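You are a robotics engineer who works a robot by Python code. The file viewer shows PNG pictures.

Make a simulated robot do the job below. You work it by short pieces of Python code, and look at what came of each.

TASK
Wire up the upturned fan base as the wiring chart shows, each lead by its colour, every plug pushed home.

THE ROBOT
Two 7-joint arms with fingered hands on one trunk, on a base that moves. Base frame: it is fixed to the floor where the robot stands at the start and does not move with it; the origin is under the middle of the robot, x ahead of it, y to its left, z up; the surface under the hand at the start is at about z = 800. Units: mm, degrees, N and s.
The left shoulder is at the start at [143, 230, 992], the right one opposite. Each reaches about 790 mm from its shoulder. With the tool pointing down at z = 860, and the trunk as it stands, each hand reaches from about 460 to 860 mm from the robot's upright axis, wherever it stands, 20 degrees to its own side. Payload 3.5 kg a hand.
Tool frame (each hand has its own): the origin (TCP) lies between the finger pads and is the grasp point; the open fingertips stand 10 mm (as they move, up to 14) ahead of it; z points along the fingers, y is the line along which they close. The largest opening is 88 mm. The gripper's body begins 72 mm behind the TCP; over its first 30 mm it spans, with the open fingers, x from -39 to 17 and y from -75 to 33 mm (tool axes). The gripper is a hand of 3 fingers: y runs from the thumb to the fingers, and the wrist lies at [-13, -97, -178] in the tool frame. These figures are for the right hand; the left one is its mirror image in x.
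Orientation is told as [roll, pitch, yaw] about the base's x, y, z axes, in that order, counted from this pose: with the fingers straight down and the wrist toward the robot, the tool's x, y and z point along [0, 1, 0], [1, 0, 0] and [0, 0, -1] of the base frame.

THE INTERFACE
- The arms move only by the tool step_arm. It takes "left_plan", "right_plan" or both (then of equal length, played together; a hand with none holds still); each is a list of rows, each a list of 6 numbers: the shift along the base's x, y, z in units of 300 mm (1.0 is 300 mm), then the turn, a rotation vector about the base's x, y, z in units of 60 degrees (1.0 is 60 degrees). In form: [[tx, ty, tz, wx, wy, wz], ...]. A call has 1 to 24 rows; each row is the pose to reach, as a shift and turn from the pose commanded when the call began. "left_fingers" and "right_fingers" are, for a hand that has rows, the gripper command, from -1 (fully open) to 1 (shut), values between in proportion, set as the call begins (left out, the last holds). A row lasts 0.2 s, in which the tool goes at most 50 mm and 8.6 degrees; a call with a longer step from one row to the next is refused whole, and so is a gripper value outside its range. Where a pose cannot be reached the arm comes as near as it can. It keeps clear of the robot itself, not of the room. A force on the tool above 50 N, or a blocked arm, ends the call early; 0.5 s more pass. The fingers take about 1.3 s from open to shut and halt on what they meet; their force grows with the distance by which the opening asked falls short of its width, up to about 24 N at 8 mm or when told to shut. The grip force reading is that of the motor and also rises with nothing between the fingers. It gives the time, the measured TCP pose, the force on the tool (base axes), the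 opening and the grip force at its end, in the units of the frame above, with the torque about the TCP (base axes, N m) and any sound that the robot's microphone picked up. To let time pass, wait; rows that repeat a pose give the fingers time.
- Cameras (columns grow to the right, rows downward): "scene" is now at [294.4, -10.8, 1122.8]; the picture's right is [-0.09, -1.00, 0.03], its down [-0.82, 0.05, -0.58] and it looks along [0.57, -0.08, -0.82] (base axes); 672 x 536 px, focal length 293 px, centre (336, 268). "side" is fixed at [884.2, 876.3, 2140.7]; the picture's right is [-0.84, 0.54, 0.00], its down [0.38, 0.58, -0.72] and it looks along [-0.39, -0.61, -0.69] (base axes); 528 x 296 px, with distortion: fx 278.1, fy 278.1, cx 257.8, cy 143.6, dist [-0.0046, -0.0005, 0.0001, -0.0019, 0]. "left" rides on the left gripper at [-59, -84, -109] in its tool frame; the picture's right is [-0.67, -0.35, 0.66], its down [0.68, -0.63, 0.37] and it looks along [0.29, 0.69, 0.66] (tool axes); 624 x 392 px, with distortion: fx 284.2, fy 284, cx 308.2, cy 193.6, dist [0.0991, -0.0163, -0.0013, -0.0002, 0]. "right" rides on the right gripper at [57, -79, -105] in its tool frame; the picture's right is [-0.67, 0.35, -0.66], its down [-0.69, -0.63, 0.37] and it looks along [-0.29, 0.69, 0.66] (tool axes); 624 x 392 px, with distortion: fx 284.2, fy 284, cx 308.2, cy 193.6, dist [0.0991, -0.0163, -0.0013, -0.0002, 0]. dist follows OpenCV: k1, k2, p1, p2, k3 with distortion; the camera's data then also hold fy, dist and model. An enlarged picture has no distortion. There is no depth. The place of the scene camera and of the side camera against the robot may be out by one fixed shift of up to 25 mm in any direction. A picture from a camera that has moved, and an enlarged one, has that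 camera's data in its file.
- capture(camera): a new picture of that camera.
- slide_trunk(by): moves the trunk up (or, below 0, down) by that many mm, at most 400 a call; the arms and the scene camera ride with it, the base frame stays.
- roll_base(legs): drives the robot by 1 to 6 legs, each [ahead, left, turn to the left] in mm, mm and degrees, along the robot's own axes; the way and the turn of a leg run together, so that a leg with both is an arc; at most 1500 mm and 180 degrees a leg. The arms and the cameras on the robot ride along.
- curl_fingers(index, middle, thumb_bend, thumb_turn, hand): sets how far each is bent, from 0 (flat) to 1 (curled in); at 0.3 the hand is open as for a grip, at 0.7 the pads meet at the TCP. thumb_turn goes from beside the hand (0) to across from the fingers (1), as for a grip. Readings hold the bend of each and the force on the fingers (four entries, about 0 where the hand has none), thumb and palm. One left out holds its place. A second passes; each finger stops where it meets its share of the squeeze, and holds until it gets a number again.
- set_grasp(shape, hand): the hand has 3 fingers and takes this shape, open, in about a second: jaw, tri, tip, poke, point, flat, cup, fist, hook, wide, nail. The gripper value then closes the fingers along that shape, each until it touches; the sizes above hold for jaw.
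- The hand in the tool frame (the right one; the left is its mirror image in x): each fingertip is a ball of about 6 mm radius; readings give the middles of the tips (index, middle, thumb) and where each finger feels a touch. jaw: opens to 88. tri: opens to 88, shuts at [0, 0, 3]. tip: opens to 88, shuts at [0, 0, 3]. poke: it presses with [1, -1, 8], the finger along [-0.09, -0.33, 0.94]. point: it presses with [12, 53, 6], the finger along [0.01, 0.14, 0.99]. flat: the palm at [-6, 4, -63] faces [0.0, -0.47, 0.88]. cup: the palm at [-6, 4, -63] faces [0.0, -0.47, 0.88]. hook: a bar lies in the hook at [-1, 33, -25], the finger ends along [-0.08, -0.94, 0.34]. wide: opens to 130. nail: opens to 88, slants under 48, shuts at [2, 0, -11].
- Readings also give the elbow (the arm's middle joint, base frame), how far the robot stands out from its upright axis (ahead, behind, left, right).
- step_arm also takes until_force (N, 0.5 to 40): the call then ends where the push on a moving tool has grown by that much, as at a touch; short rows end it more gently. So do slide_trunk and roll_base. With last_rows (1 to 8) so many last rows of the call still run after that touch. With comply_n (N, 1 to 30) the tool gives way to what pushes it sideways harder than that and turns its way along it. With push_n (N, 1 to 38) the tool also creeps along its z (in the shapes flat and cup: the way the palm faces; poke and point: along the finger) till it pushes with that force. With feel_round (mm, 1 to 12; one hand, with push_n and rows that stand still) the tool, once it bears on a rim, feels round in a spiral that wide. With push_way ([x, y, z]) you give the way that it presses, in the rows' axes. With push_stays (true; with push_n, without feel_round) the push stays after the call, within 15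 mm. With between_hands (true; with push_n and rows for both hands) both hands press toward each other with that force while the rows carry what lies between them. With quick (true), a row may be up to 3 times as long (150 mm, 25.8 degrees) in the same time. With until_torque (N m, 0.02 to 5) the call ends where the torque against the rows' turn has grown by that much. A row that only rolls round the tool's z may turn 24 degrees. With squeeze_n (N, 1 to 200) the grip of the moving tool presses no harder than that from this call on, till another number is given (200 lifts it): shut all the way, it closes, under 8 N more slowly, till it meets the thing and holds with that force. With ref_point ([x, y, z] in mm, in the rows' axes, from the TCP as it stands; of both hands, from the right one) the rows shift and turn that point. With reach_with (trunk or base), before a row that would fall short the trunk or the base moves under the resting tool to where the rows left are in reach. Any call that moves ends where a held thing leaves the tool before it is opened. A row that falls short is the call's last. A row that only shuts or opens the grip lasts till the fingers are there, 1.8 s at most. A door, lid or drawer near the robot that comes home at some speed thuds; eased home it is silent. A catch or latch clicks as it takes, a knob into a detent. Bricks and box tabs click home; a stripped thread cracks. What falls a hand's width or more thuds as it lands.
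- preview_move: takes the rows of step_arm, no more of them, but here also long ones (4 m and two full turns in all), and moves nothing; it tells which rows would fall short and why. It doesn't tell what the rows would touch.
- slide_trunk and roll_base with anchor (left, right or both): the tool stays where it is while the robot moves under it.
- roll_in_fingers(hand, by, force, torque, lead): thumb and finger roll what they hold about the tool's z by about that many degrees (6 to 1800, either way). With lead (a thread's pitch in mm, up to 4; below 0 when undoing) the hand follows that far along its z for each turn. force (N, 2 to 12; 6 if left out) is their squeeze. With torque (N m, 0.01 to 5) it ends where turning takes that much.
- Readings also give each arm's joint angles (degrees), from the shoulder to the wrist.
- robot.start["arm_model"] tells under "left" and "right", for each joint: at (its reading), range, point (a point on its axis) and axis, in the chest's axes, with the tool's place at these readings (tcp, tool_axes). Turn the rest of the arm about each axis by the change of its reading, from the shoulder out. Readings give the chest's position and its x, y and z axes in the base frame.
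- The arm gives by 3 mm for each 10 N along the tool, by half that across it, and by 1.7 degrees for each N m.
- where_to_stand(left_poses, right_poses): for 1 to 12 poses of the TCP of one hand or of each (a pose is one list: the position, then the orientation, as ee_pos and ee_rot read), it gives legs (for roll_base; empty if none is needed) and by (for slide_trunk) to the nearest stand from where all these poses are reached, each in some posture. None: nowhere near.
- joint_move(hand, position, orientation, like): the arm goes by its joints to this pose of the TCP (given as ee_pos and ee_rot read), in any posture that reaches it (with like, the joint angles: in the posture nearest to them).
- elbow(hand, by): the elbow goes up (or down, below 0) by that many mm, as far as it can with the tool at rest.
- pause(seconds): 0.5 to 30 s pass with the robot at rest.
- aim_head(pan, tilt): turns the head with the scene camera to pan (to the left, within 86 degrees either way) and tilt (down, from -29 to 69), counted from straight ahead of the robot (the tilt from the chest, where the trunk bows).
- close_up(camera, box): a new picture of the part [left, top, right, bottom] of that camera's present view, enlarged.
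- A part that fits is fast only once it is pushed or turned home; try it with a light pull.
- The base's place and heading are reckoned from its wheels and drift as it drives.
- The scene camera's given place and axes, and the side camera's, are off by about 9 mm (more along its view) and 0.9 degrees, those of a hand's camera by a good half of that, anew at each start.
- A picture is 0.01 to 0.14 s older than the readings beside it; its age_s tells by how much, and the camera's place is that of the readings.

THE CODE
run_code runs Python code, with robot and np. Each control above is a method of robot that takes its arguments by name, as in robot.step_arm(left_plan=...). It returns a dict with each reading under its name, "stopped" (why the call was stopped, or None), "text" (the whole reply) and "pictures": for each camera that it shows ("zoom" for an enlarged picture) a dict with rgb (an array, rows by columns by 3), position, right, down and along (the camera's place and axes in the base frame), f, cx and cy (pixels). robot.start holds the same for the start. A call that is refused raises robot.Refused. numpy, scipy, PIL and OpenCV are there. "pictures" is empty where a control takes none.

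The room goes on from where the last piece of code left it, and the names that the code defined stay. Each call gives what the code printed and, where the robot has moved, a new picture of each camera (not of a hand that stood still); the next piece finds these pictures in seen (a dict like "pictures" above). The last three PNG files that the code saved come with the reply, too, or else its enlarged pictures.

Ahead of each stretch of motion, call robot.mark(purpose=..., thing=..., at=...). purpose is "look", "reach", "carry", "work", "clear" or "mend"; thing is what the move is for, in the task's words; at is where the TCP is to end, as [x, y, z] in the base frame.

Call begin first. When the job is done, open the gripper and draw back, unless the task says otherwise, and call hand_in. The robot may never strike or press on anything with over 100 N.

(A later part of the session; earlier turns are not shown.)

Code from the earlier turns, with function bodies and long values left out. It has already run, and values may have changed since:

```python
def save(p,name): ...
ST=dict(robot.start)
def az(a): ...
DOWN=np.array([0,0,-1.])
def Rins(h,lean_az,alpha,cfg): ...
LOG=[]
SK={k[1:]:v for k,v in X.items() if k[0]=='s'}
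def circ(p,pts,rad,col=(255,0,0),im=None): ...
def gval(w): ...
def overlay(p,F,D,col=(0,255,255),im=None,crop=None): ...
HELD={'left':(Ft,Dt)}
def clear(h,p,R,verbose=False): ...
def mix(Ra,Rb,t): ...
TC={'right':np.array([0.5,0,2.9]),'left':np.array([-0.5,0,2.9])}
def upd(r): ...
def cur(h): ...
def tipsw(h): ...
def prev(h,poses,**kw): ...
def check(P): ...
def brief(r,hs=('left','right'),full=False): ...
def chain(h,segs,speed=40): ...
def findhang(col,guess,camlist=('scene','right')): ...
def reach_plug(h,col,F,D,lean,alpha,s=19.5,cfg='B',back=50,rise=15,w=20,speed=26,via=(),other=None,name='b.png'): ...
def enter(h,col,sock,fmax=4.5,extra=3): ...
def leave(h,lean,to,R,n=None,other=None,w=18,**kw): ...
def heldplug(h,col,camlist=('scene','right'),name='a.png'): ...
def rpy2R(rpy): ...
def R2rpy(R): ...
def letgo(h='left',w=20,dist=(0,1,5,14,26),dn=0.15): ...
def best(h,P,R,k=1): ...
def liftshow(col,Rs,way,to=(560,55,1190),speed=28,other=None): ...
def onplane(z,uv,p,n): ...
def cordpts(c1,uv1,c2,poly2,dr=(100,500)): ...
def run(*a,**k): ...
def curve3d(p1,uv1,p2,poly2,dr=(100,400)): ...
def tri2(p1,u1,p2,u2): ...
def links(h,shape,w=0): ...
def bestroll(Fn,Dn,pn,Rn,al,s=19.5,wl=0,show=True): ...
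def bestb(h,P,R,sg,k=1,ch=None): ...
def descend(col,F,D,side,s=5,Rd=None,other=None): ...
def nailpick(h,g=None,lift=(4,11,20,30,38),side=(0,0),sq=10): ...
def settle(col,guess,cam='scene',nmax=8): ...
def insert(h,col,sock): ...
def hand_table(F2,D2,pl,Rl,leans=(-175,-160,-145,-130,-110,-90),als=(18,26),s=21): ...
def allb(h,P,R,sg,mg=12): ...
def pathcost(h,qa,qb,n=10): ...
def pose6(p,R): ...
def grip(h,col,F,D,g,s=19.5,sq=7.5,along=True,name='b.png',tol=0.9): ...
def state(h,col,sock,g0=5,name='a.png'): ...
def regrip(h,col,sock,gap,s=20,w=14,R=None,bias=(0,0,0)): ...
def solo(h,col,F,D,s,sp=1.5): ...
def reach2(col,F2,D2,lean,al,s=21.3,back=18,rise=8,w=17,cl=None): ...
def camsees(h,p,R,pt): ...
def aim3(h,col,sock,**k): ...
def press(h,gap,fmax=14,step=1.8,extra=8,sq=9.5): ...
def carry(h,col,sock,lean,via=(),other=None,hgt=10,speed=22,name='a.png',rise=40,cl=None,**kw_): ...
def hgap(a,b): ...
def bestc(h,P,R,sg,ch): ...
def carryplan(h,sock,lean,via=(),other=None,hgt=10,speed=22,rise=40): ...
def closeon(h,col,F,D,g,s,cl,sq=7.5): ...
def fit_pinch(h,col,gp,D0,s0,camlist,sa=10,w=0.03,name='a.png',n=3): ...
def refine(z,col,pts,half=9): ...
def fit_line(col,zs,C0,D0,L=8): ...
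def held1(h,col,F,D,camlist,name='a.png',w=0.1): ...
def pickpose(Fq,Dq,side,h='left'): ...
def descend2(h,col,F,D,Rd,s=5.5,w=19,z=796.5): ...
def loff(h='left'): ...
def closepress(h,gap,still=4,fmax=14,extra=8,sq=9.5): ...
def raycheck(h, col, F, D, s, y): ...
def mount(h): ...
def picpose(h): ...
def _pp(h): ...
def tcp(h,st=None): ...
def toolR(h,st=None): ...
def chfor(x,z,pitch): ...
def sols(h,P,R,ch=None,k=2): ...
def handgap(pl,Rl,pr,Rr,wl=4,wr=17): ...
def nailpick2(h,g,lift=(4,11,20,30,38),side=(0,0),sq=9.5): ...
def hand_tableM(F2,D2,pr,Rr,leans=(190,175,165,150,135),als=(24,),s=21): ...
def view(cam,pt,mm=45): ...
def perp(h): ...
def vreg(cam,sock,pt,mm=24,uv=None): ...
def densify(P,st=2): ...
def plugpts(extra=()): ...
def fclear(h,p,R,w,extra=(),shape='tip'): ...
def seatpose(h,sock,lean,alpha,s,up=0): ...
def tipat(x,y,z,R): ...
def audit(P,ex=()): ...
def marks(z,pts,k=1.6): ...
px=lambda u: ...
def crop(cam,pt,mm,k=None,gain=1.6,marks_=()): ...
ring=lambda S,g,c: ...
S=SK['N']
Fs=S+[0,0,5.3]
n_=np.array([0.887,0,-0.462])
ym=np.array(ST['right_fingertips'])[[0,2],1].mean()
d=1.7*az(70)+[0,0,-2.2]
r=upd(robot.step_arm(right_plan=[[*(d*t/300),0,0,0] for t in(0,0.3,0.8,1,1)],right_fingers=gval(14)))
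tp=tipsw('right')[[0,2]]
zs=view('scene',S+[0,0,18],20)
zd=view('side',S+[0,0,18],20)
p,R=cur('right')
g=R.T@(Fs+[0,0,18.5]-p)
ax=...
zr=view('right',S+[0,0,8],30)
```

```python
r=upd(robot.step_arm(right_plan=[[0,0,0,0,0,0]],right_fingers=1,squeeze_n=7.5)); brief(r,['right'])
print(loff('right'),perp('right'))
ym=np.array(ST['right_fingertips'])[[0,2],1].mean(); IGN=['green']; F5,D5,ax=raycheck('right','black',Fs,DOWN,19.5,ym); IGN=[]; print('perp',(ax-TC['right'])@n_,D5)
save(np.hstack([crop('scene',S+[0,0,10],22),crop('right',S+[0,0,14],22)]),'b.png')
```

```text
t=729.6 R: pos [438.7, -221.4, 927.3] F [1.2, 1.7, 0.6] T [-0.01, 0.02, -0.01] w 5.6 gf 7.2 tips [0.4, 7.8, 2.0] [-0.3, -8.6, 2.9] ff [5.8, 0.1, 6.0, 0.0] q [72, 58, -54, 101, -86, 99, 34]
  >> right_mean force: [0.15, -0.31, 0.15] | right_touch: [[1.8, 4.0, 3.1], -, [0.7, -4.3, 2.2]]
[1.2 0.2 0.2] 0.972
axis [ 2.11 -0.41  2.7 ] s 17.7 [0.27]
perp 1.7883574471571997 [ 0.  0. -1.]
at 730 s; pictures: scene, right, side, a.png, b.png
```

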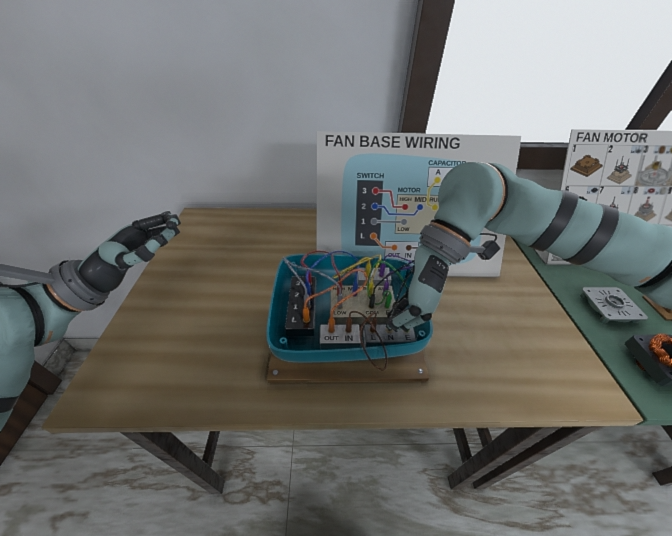

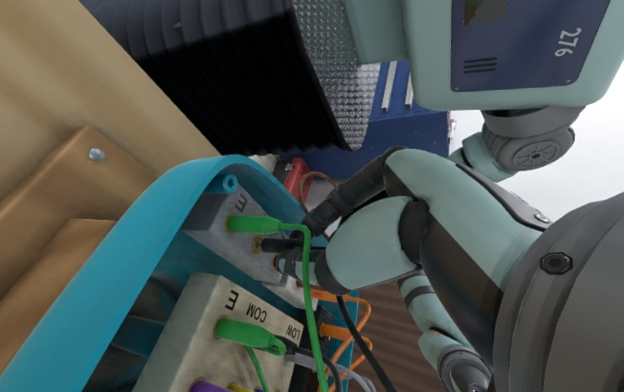

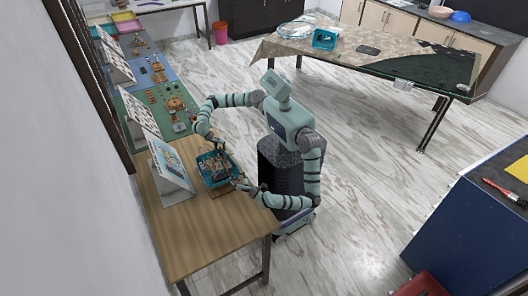

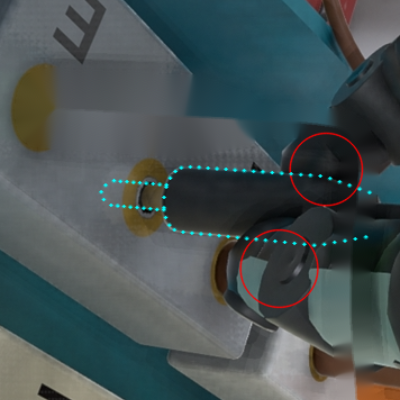

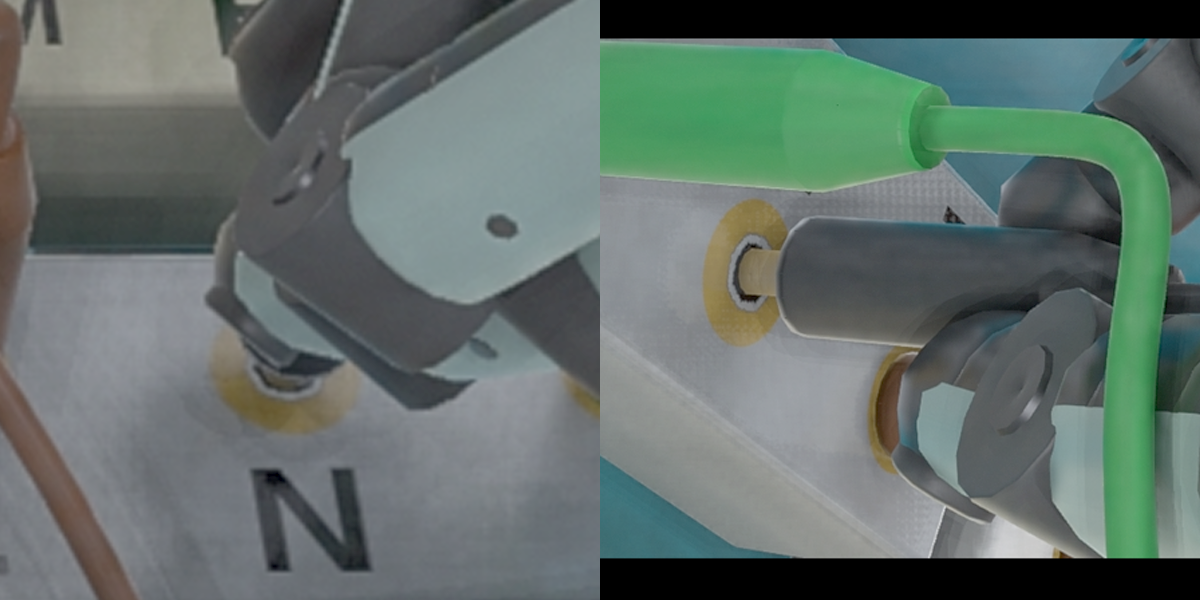

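```python
robot.mark(purpose='work',thing='black lead into N',at=[438.6,-221.6,920])
r=upd(robot.step_arm(right_plan=[[0,0,-s/300,0,0,0] for s in np.r_[0.5,np.arange(1.8,16.3,1.8)]],right_fingers=1,squeeze_n=9.5,until_force=14.5)); brief(r,['right'])
save(np.hstack([crop('scene',S+[0,0,10],22),crop('right',S+[0,0,14],22)]),'b.png')
```

```text
t=731.9 R: pos [438.9, -218.3, 914.2] F [1.9, 6.5, 10.7] T [0.0, 0.05, 0.01] w 4.4 gf 9.4 tips [1.9, 5.0, 3.4] [-4.4, -5.3, 0.9] ff [7.7, 0.1, 7.5, 0.1] q [71, 58, -54, 100, -86, 98, 34]
  >> right_touch: [[2.7, 1.9, 1.9], -, [-0.8, -4.5, -5.3]]
at 732 s; pictures: scene, right, side, b.png
```

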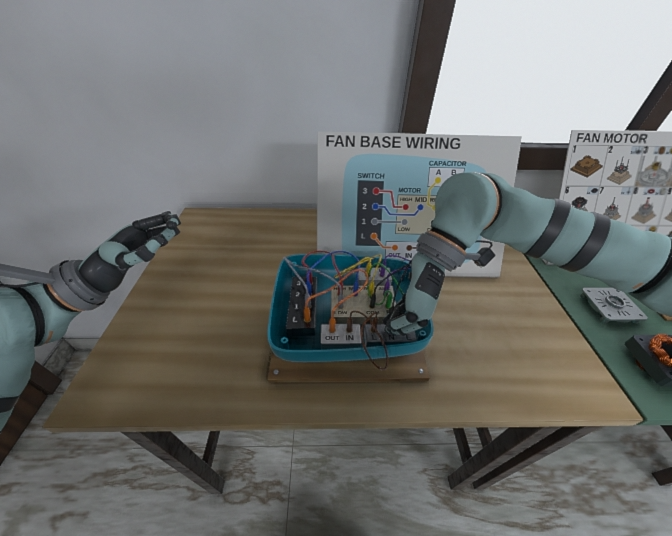

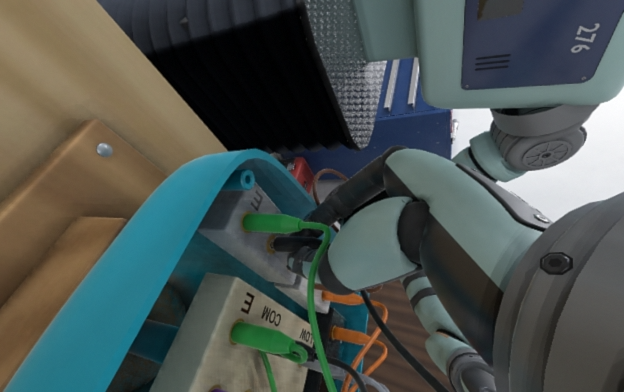

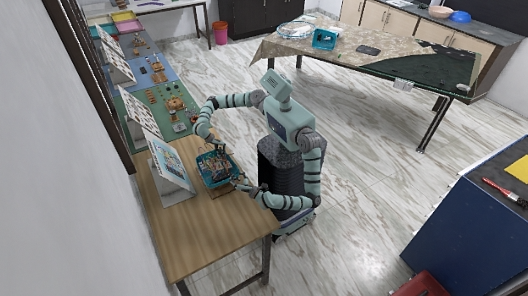

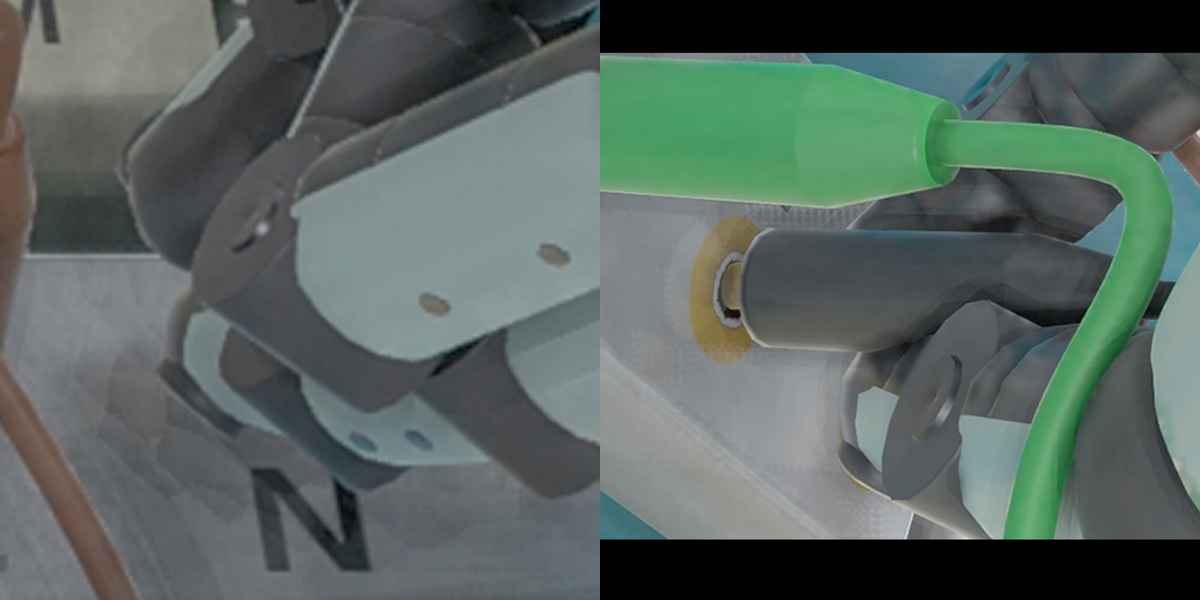

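```python
robot.mark(purpose='mend',thing='black lead in N',at=[438.4,-222.6,926.2])
print(r['stopped'])
d=0.95*az(-110)+[0,0,15.1]
r=upd(robot.step_arm(right_plan=[[d[0]*u/300,d[1]*u/300,z/300,0,0,0] for u,z in((0,2),(0,4),(0.5,9),(1,14),(1,15.1),(1,15.1))],right_fingers=gval(14))); brief(r,['right'])
Fs=S+[0,0,3.]
tp=tipsw('right')[[0,2]]
zr=view('right',S+[0,0,18],22); zs=view('scene',S+[0,0,18],20); zd=view('side',S+[0,0,18],20)
save(np.hstack([overlay(z,Fs,DOWN,crop=26,im=circ(z,tp,5.5)) for z in(zr,zs,zd)]),'c.png')
p,R=cur('right'); g=R.T@(Fs+[0,0,19.3]-p); print('axis in tool',g,(g-TC['right'])@n_,p)
IGN=['green']
for y in(-0.3,-0.8,-1.5):
    F5,D5,ax=raycheck('right','black',Fs,DOWN,19.5,y); print('  perp',(ax-TC['right'])@n_,F5-S,D5)
IGN=[]
zr=view('right',S+[0,0,8],30); save(marks(zr,[(SK[k],(255,0,0)) for k in('N','E','L')]),'b.png')
```

```text
None
t=733.2 R: pos [440.3, -222.9, 925.6] F [-0.7, -0.6, 0.0] T [-0.02, -0.01, -0.02] w 14.2 gf 0.0 tips [0.1, 13.2, 2.9] [0.6, -13.9, 2.6] ff [0.0, 0.0, 0.1, 0.1] q [72, 58, -54, 101, -86, 99, 34]
axis in tool [ 0.47 -0.04  3.32] 0.04504456081732117 [ 439.44 -223.51  925.73]
axis [ 1.28 -0.3   2.7 ] s 24.1 [0.25]
  perp 1.0487332408704328 [-0.06 -1.01 -1.65] [ 0.  0. -1.]
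axis [ 1.95 -0.8   2.7 ] s 23.2 [0.25]
  perp 1.6431083811863871 [ 0.24 -1.74 -0.99] [ 0.  0. -1.]
axis [ 2.74 -1.52  2.7 ] s 21.8 [0.25]
  perp 2.3454902789759413 [ 0.69 -2.69  0.01] [ 0. -0. -1.]
[428.8 307.2]
[279.1 176.7]
[548.5 411.9]
at 733 s; pictures: scene, right, side, c.png, a.png, b.png
```

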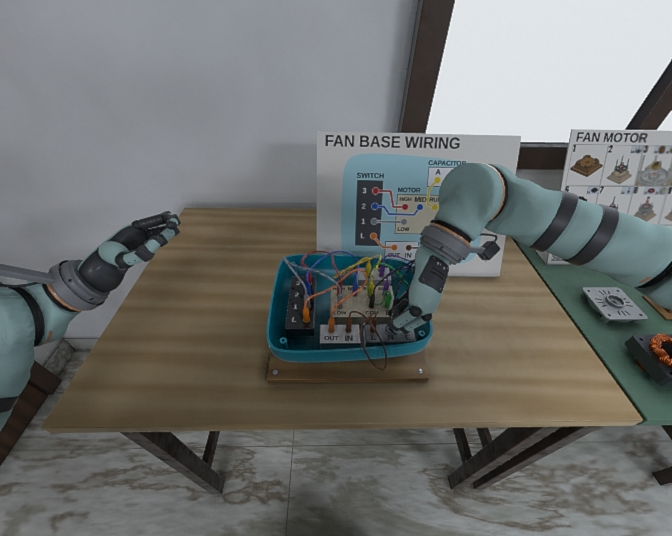

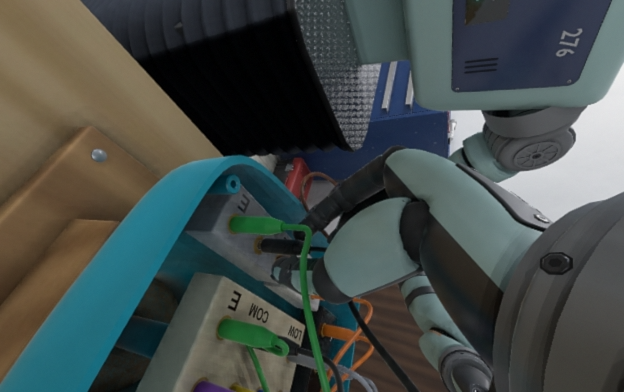

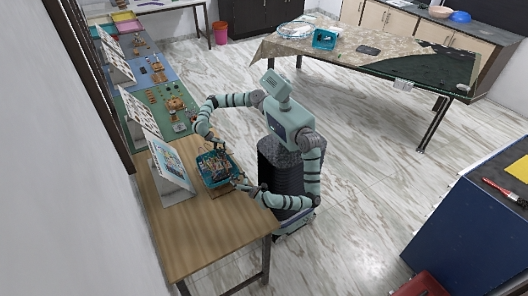

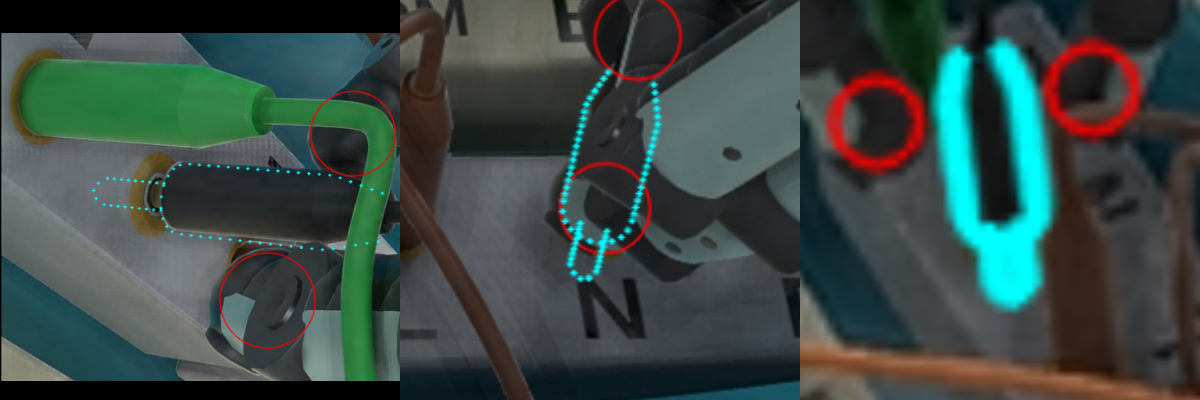

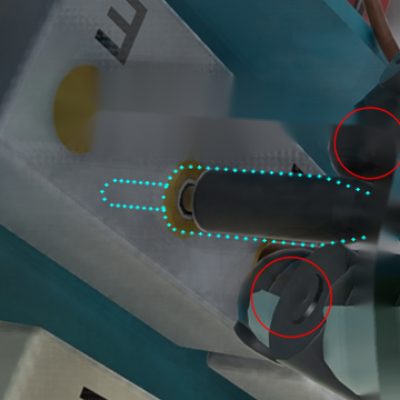

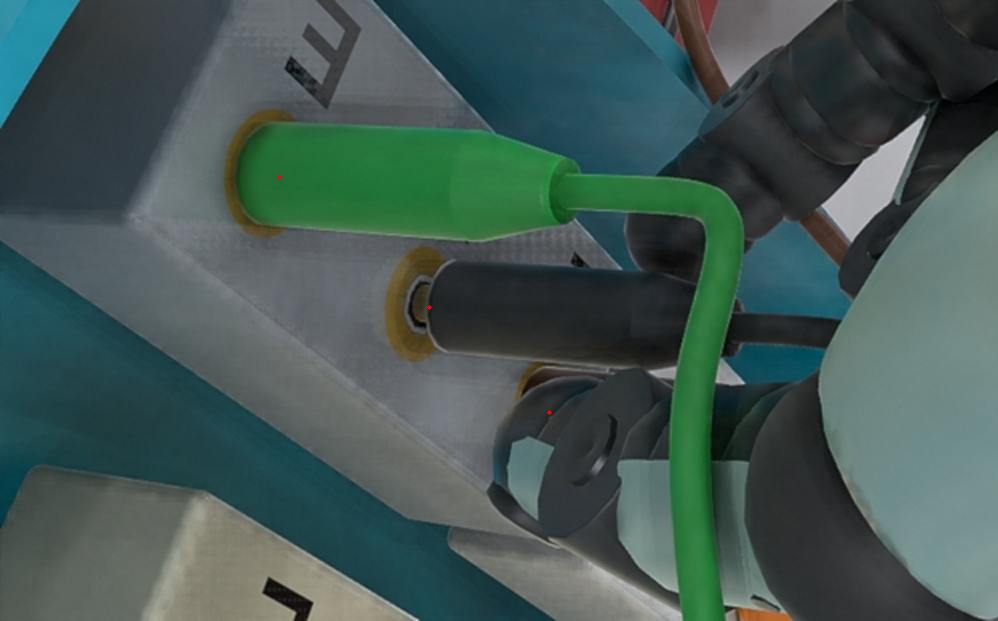

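```python
r=upd(robot.step_arm(right_plan=[[0,0,0,0,0,0]],right_fingers=1,squeeze_n=7.5)); brief(r,['right'])
print(loff('right'),perp('right'))
for i in range(3):
    q=robot.preview_move(right_plan=[[0,0,-0.01,0,0,0]]); print({k:v for k,v in q.items() if 'right_touch' in k or k=='right_fingertips'})
ym=np.array(ST['right_fingertips'])[[0,2],1].mean(); IGN=['green']; F5,D5,ax=raycheck('right','black',Fs+[0,0,1],DOWN,19.5,ym); IGN=[]; print('perp',(ax-TC['right'])@n_,D5)
save(np.hstack([crop('scene',S+[0,0,10],22),crop('right',S+[0,0,14],22)]),'b.png')
```

```text
t=735.1 R: pos [440.2, -223.0, 925.4] F [0.5, 0.7, 1.1] T [-0.01, 0.01, 0.0] w 1.5 gf 3.2 tips [0.0, 8.3, 4.0] [0.0, -9.3, 3.5] ff [5.0, 0.0, 4.4, 0.0] q [72, 59, -54, 101, -86, 99, 34]
  >> right_mean force: [-0.02, 0.45, 0.47] | right_touch: [[2.7, 3.8, 4.5], -, [1.4, -4.3, 2.2]]
[ 2.   0.2 -0.4] 1.9588
{}
{}
{}
axis [ 1.71 -0.5   2.7 ] s 23.2 [0.21]
perp 1.434212663677553 [ 0.  0. -1.]
at 735 s; pictures: scene, right, side, a.png, b.png
```

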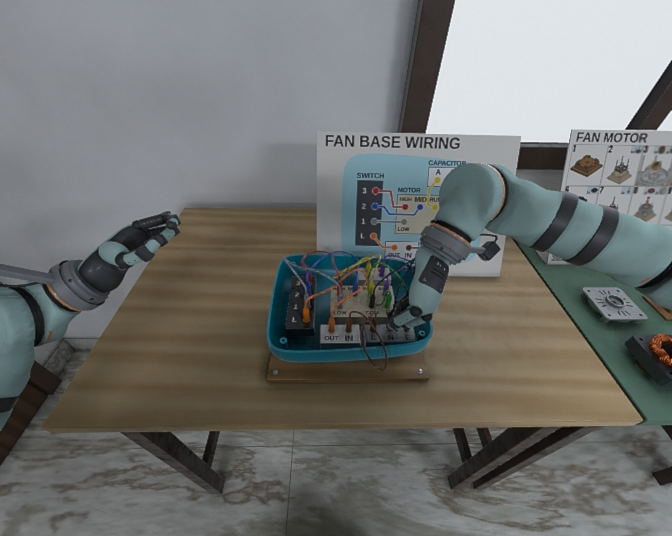

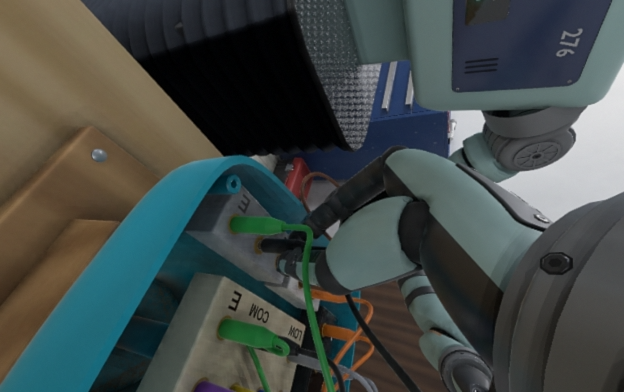

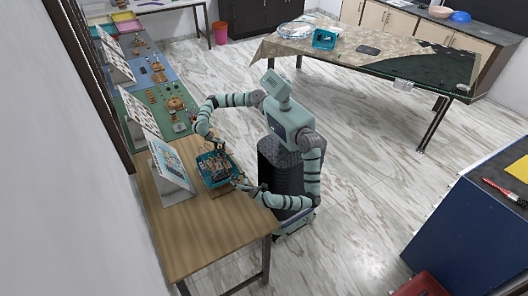

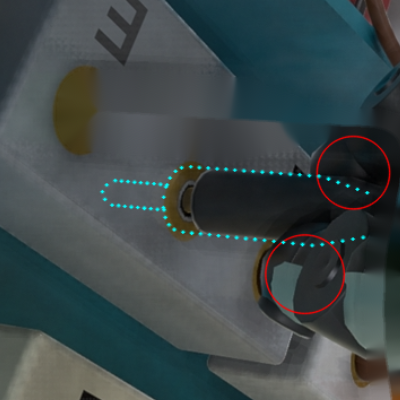

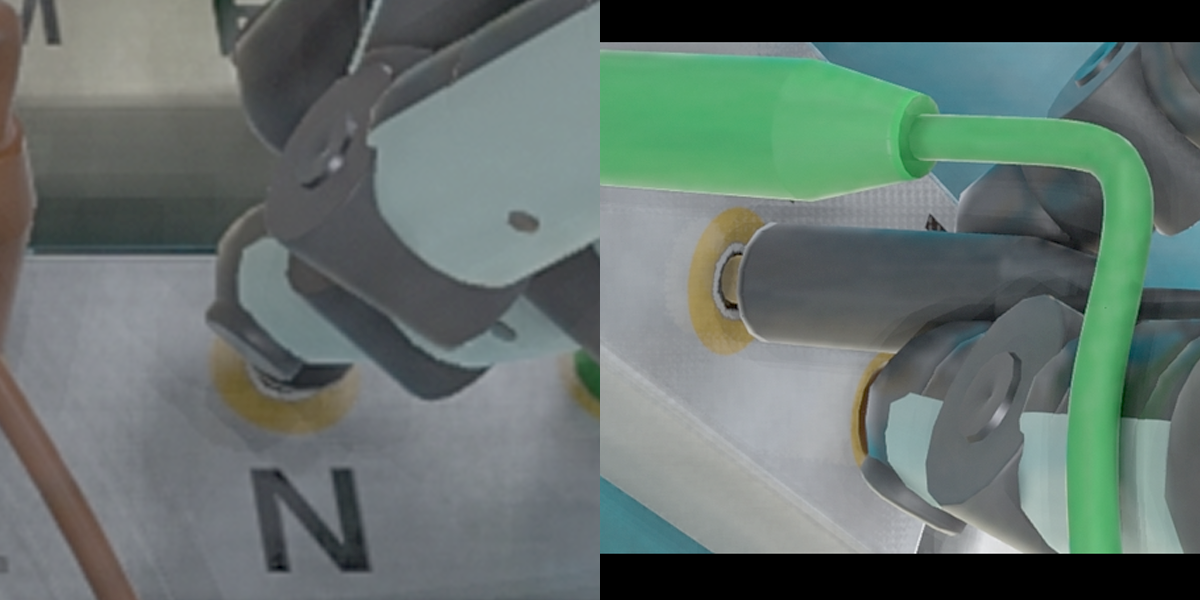

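```python
d=1.6*az(-110)
r=upd(robot.step_arm(right_plan=[[*(d*t/300),0,0,0] for t in(0,0.5,1,1)],right_fingers=gval(14))); brief(r,['right'])
r=upd(robot.step_arm(right_plan=[[0,0,0,0,0,0]],right_fingers=1,squeeze_n=7.5)); brief(r,['right'])
print(loff('right'),perp('right'))
save(np.hstack([crop('scene',S+[0,0,10],22),crop('right',S+[0,0,14],22)]),'b.png')
```

```text
t=736.7 R: pos [439.7, -223.9, 925.7] F [-0.2, 0.2, 0.0] T [0.03, -0.02, -0.02] w 15.4 gf 0.1 tips [-0.6, 12.1, 3.2] [-0.7, -13.9, 3.0] ff [0.2, 0.0, 0.0, 0.1] q [72, 59, -54, 101, -86, 99, 34]
t=738.0 R: pos [439.8, -224.0, 925.8] F [0.4, 0.1, -0.2] T [0.0, 0.0, 0.0] w 3.2 gf 3.2 tips [1.9, 7.5, 3.0] [0.0, -7.8, 3.5] ff [7.1, 0.0, 7.9, 0.1] q [72, 59, -54, 101, -86, 99, 34]
  >> right_mean force: [0.06, -0.22, 0.4] | right_touch: [[-0.4, 4.2, 3.3], -, [0.3, -3.7, 2.7]]
[-1.   0.4 -0.2] -0.7946
at 738 s; pictures: scene, side, b.png
```

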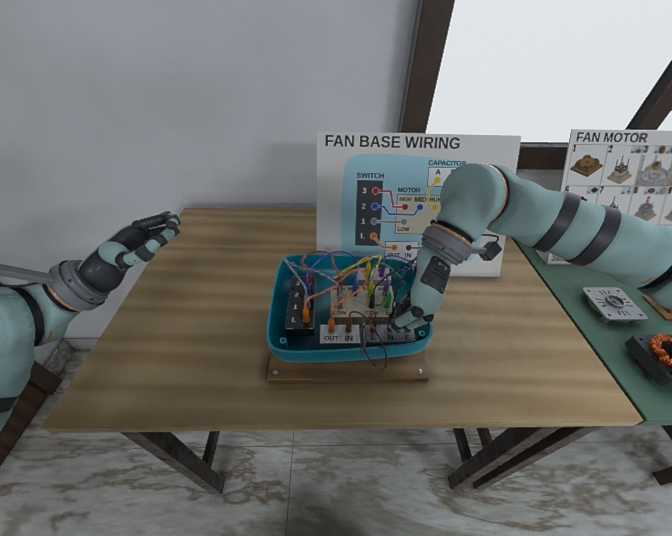

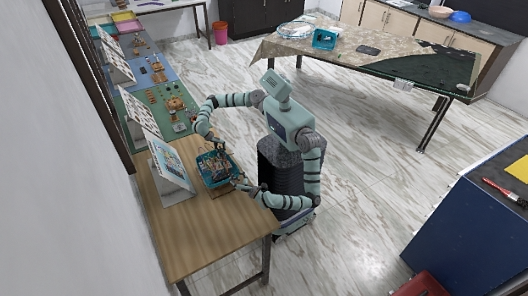

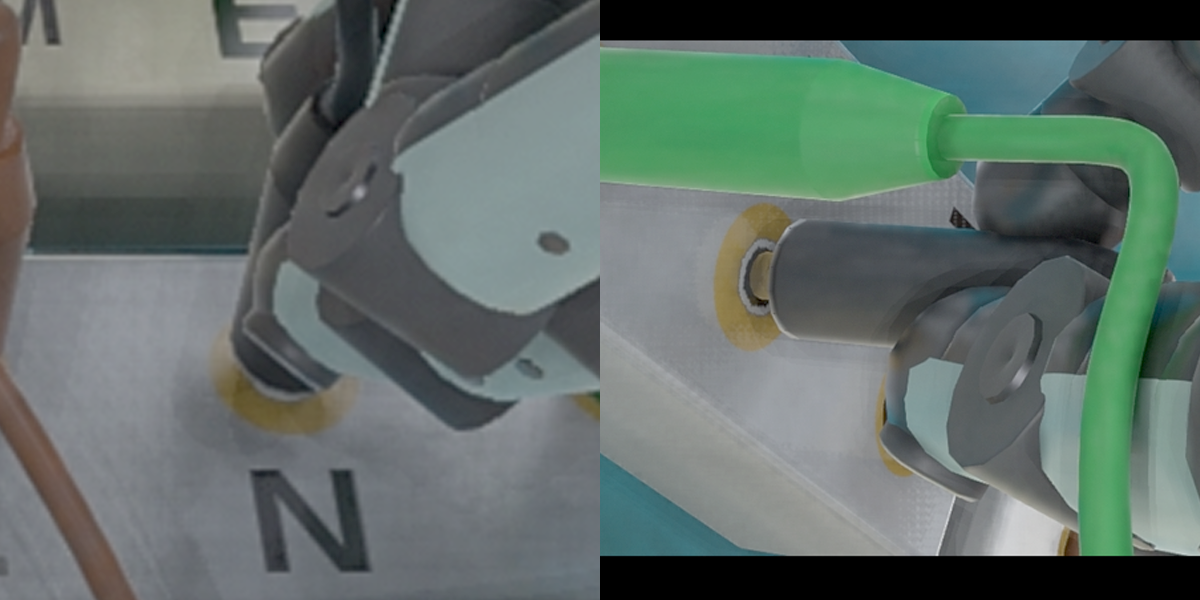

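```python
p0,Ra=cur('right'); piv=np.array([0.4,-0.5,2.9]); Pv=p0+Ra@piv; print('pivot',Pv-S,'alpha now',np.degrees(np.arccos(-Ra[2,2])))
Rn=Rins('right',-110,12,'B'); Pn=Pv-Rn@piv
Pr=[(Pv-mix(Ra,Rn,t)@piv,mix(Ra,Rn,t)) for t in(0,0.15,0.45,0.8,1,1)]
print(check({'right':Pr+[(Pn-[0,0,12],Rn)]}),sols('right',Pn,Rn,k=1),fclear('right',Pn,Rn,14,()),fclear('right',Pn-[0,0,8],Rn,6,()),clear('right',Pn-[0,0,8],Rn))
for lean in(-120,-130):
    R2=Rins('right',lean,12,'B'); print(lean,sols('right',Pn,R2,k=1),fclear('right',Pn-[0,0,8],R2,6,()))
```

```text
pivot [-1.14 -1.68 24.  ] alpha now 27.47745226707721
every row is in reach [([86, 56, -72, 94, -84, 103, 37], 50, 1124), ([69, 47, -45, 94, 157, -126, -57], 7, 1044)] (13.3, 'E', [1.1, 13.6, 52.1]) (11.5, 'E', [-1.2, 12.8, 53.9]) (19.9, 'plugs', 'thumb')
-120 [([85, 59, -71, 98, -81, 95, 49], 46, 1125), ([66, 49, -43, 98, 151, -117, -54], 13, 1042)] (8.7, 'E', [-6.0, 10.3, 54.2])
-130 [([84, 62, -71, 102, -79, 86, 61], 42, 1126), ([64, 52, -42, 102, 145, -108, -50], 19, 1040)] (5.4, 'E', [-7.2, 7.6, 53.4])
at 738 s; pictures: scene, side
```

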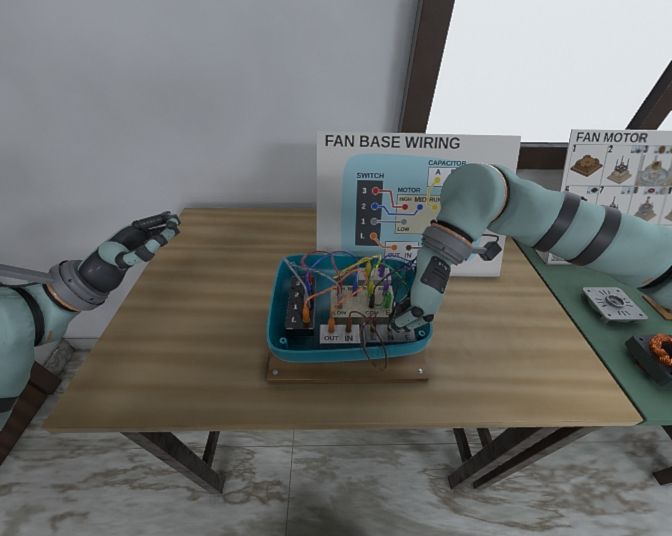

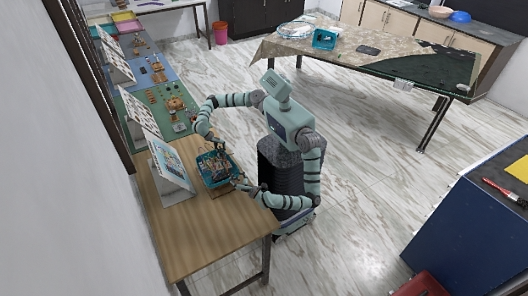

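```python
Pr=[(Pv-[0,0,1.8*t]-mix(Ra,Rn,t)@piv,mix(Ra,Rn,t)) for t in(0,0.15,0.45,0.8,1,1)]
r=run({'right':Pr},rf=gval(14))
n2=np.array([np.cos(np.radians(12)),0,-np.sin(np.radians(12))])
def look():
    tp=tipsw('right')[[0,2]]
    zr=view('right',S+[0,0,18],22); zs=view('scene',S+[0,0,18],20); zd=view('side',S+[0,0,18],20)
    save(np.hstack([overlay(z,Fs,DOWN,crop=26,im=circ(z,tp,5.5)) for z in(zr,zs,zd)]),'c.png')
    p,R=cur('right'); g=R.T@(Fs+[0,0,19]-p); print('axis in tool',g,(g-TC['right'])@n2,p)
    save(np.hstack([crop('scene',S+[0,0,10],22),crop('right',S+[0,0,14],22)]),'b.png')
look()
IGN=['green']
for y in(0,-0.8,-1.5):
    F5,D5,ax=raycheck('right','black',Fs+[0,0,1],DOWN,19,y); print('  perp',(ax-TC['right'])@n2,F5-S,D5)
IGN=[]
```

```text
t=740.1 R: pos [439.4, -224.5, 924.7] F [-0.2, -0.8, -0.4] T [-0.01, 0.06, 0.0] w 13.0 gf 0.1 tips [-0.2, 12.8, 2.4] [0.4, -14.0, 2.5] ff [0.0, 0.1, 0.1, 0.0] q [81, 54, -62, 96, -91, 109, 40]
axis in tool [-1.96  0.69  3.07] -2.152670610084444 [ 439.63 -225.12  924.86]
axis [-1.75  0.01  2.7 ] s 18.4 [0.25]
  perp -1.8649959188338057 [ 0.51 -0.46  3.92] [-0.  0. -1.]
axis [-1.02 -0.86  2.7 ] s 16.9 [0.25]
  perp -1.1471596008221754 [ 1.05 -1.49  5.22] [-0. -0. -1.]
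axis [-0.3 -1.5  2.7] s 17.9 [0.23]
  perp -0.44649614958828154 [ 1.53 -2.34  4.11] [ 0.  0. -1.]
at 740 s; pictures: scene, right, side, c.png, b.png, a.png
```

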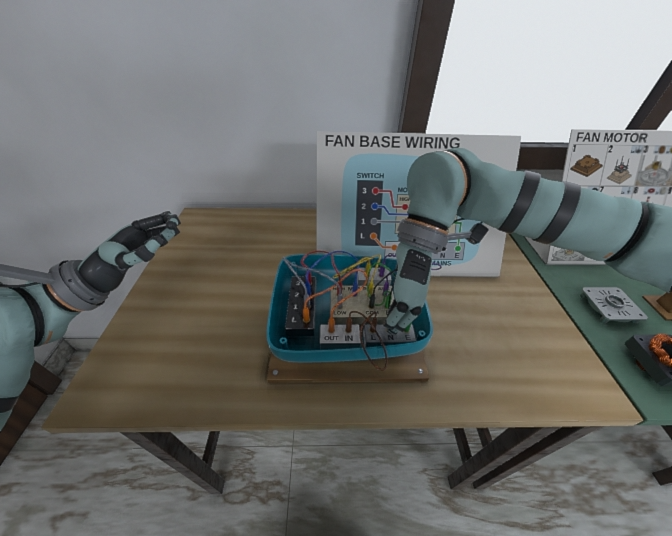

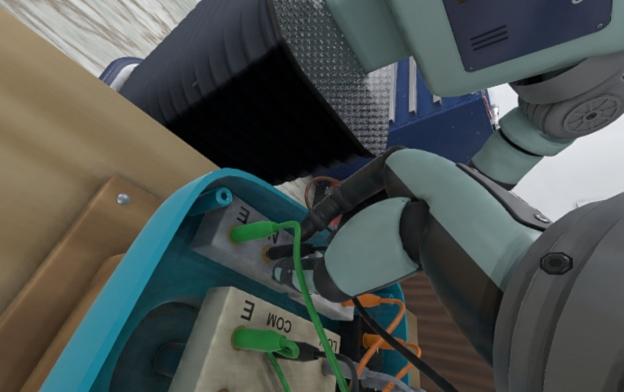

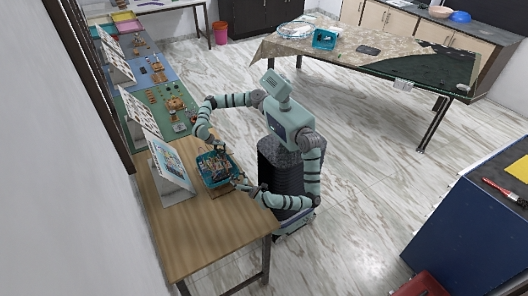

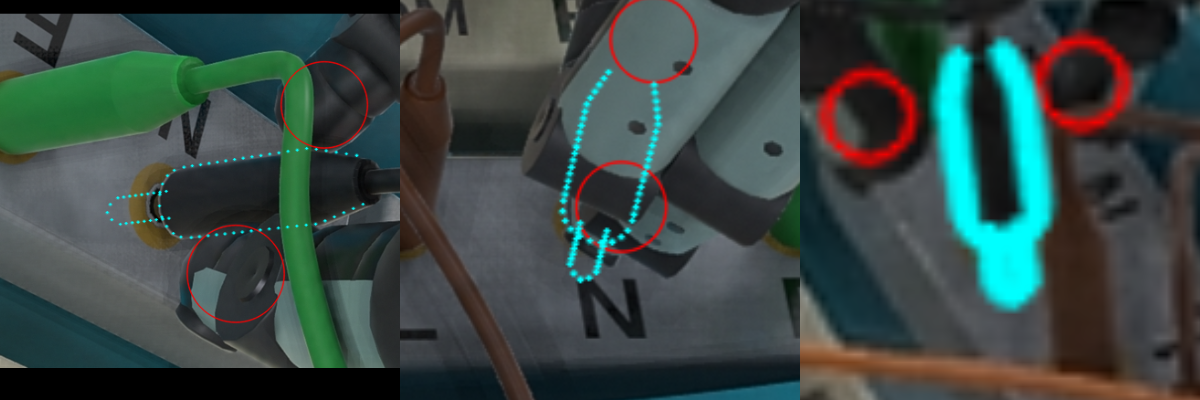

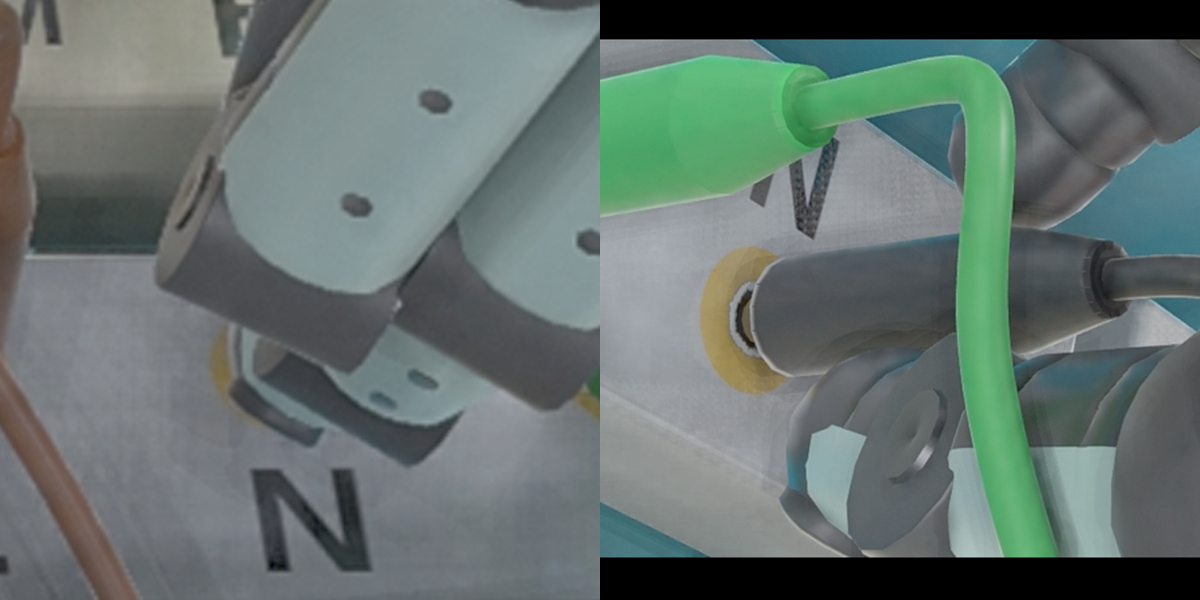

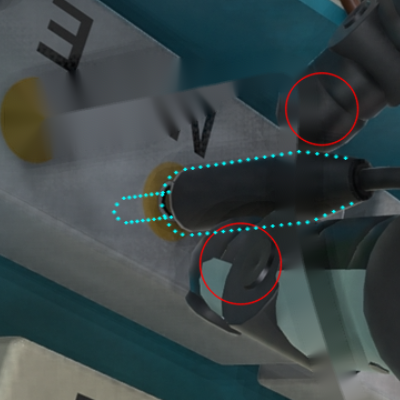

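```python
d=1.8*az(70)+0.7*az(160)
r=upd(robot.step_arm(right_plan=[[*(d*t/300),0,0,0] for t in(0.7,1,1)])); brief(r,['right'])
look()
IGN=['green']
for y in(0,-0.8):
    F5,D5,ax=raycheck('right','black',Fs+[0,0,1],DOWN,19,y); print('  perp',(ax-TC['right'])@n2,F5-S,D5)
IGN=[]
```

```text
t=741.0 R: pos [440.0, -223.2, 924.3] F [-0.7, -0.5, 0.2] T [0.0, 0.01, -0.02] w 13.0 gf 0.0 tips [-0.2, 12.8, 2.4] [0.4, -14.0, 2.5] ff [0.0, 0.1, 0.0, 0.0] q [81, 54, -62, 96, -91, 109, 40]
axis in tool [-0.55 -2.15  2.21] -0.5930890540384052 [ 437.51 -222.68  924.31]
axis [-1.72 -0.04  2.7 ] s 19.4 [0.27]
  perp -1.831575613257314 [-1.58  1.85  2.35] [-0. -0. -1.]
axis [-1.02 -0.8   2.7 ] s 18.3 [0.26]
  perp -1.1520897334782325 [-1.09  1.05  3.27] [-0.  0. -1.]
at 741 s; pictures: scene, side, c.png, b.png, a.png
```

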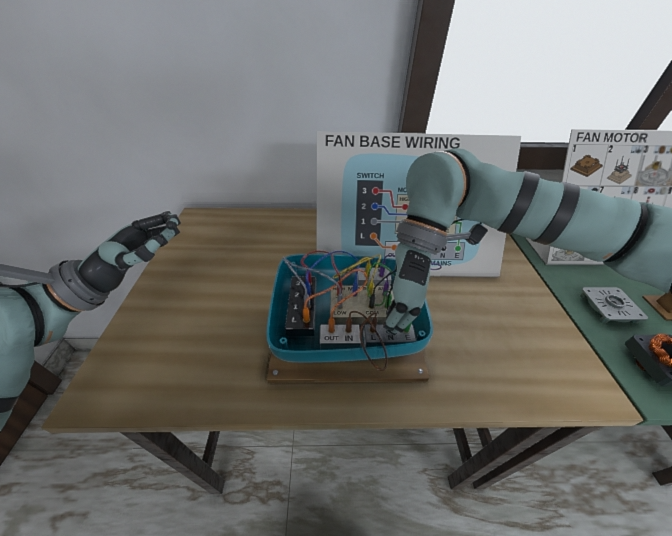

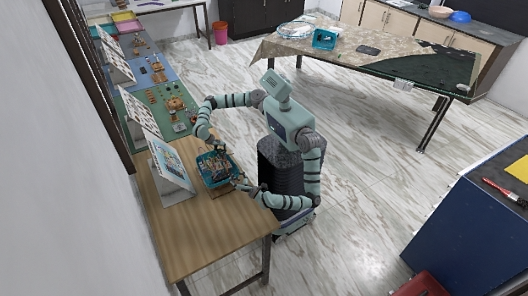

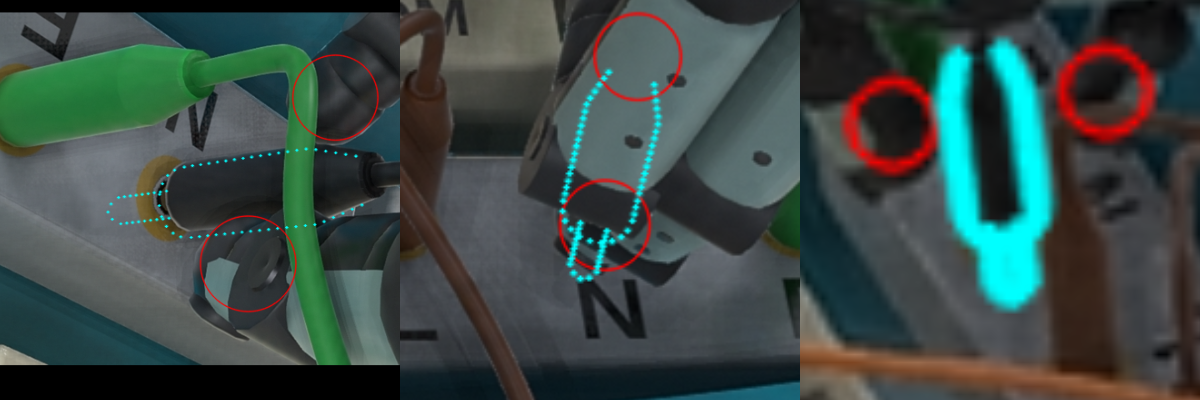

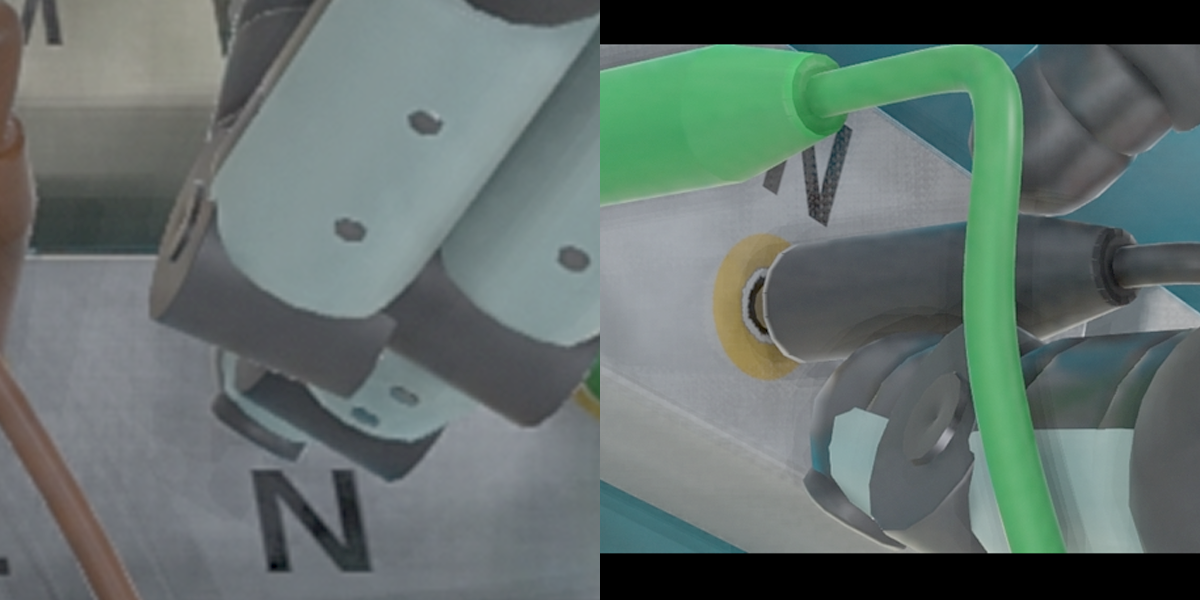

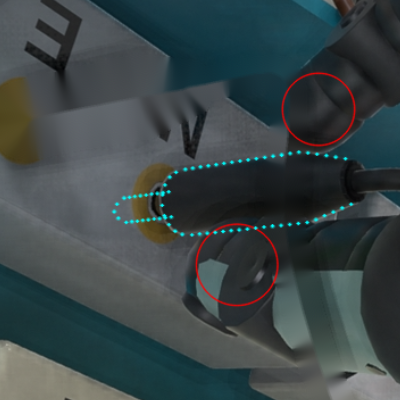

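```python
HELD['right']=(np.array([4.3,-0.8,21.5]),np.array([0.208,0,0.978]))
r=upd(robot.step_arm(right_plan=[[0,0,0,0,0,0]],right_fingers=1,squeeze_n=7.5)); brief(r,['right'])
print(loff('right'),perp('right'))
save(np.hstack([crop('scene',S+[0,0,10],22),crop('right',S+[0,0,14],22)]),'b.png')
ym=np.array(ST['right_fingertips'])[[0,2],1].mean(); IGN=['green']; F5,D5,ax=raycheck('right','black',Fs+[0,0,1],DOWN,19,ym); IGN=[]; print('perp',(ax-TC['right'])@n2,D5)
```

```text
t=742.3 R: pos [439.9, -222.6, 924.9] F [0.3, -0.6, 0.0] T [0.01, 0.0, -0.02] w 0.1 gf 7.4 tips [0.9, 8.3, 4.5] [0.2, -9.4, 3.0] ff [7.8, 0.0, 8.6, 0.0] q [81, 54, -62, 96, -91, 109, 40]
  >> right_mean force: [0.33, -0.72, 0.37] | right_touch: [[0.6, 4.2, 4.0], -, [0.0, -5.0, 2.6]]
[-0.3  0.1 -0.5] -0.1894
axis [-0.31 -0.54  2.7 ] s 17.9 [0.22]
perp -0.4618379956258301 [-0.  0. -1.]
at 742 s; pictures: scene, right, side, b.png, a.png
```

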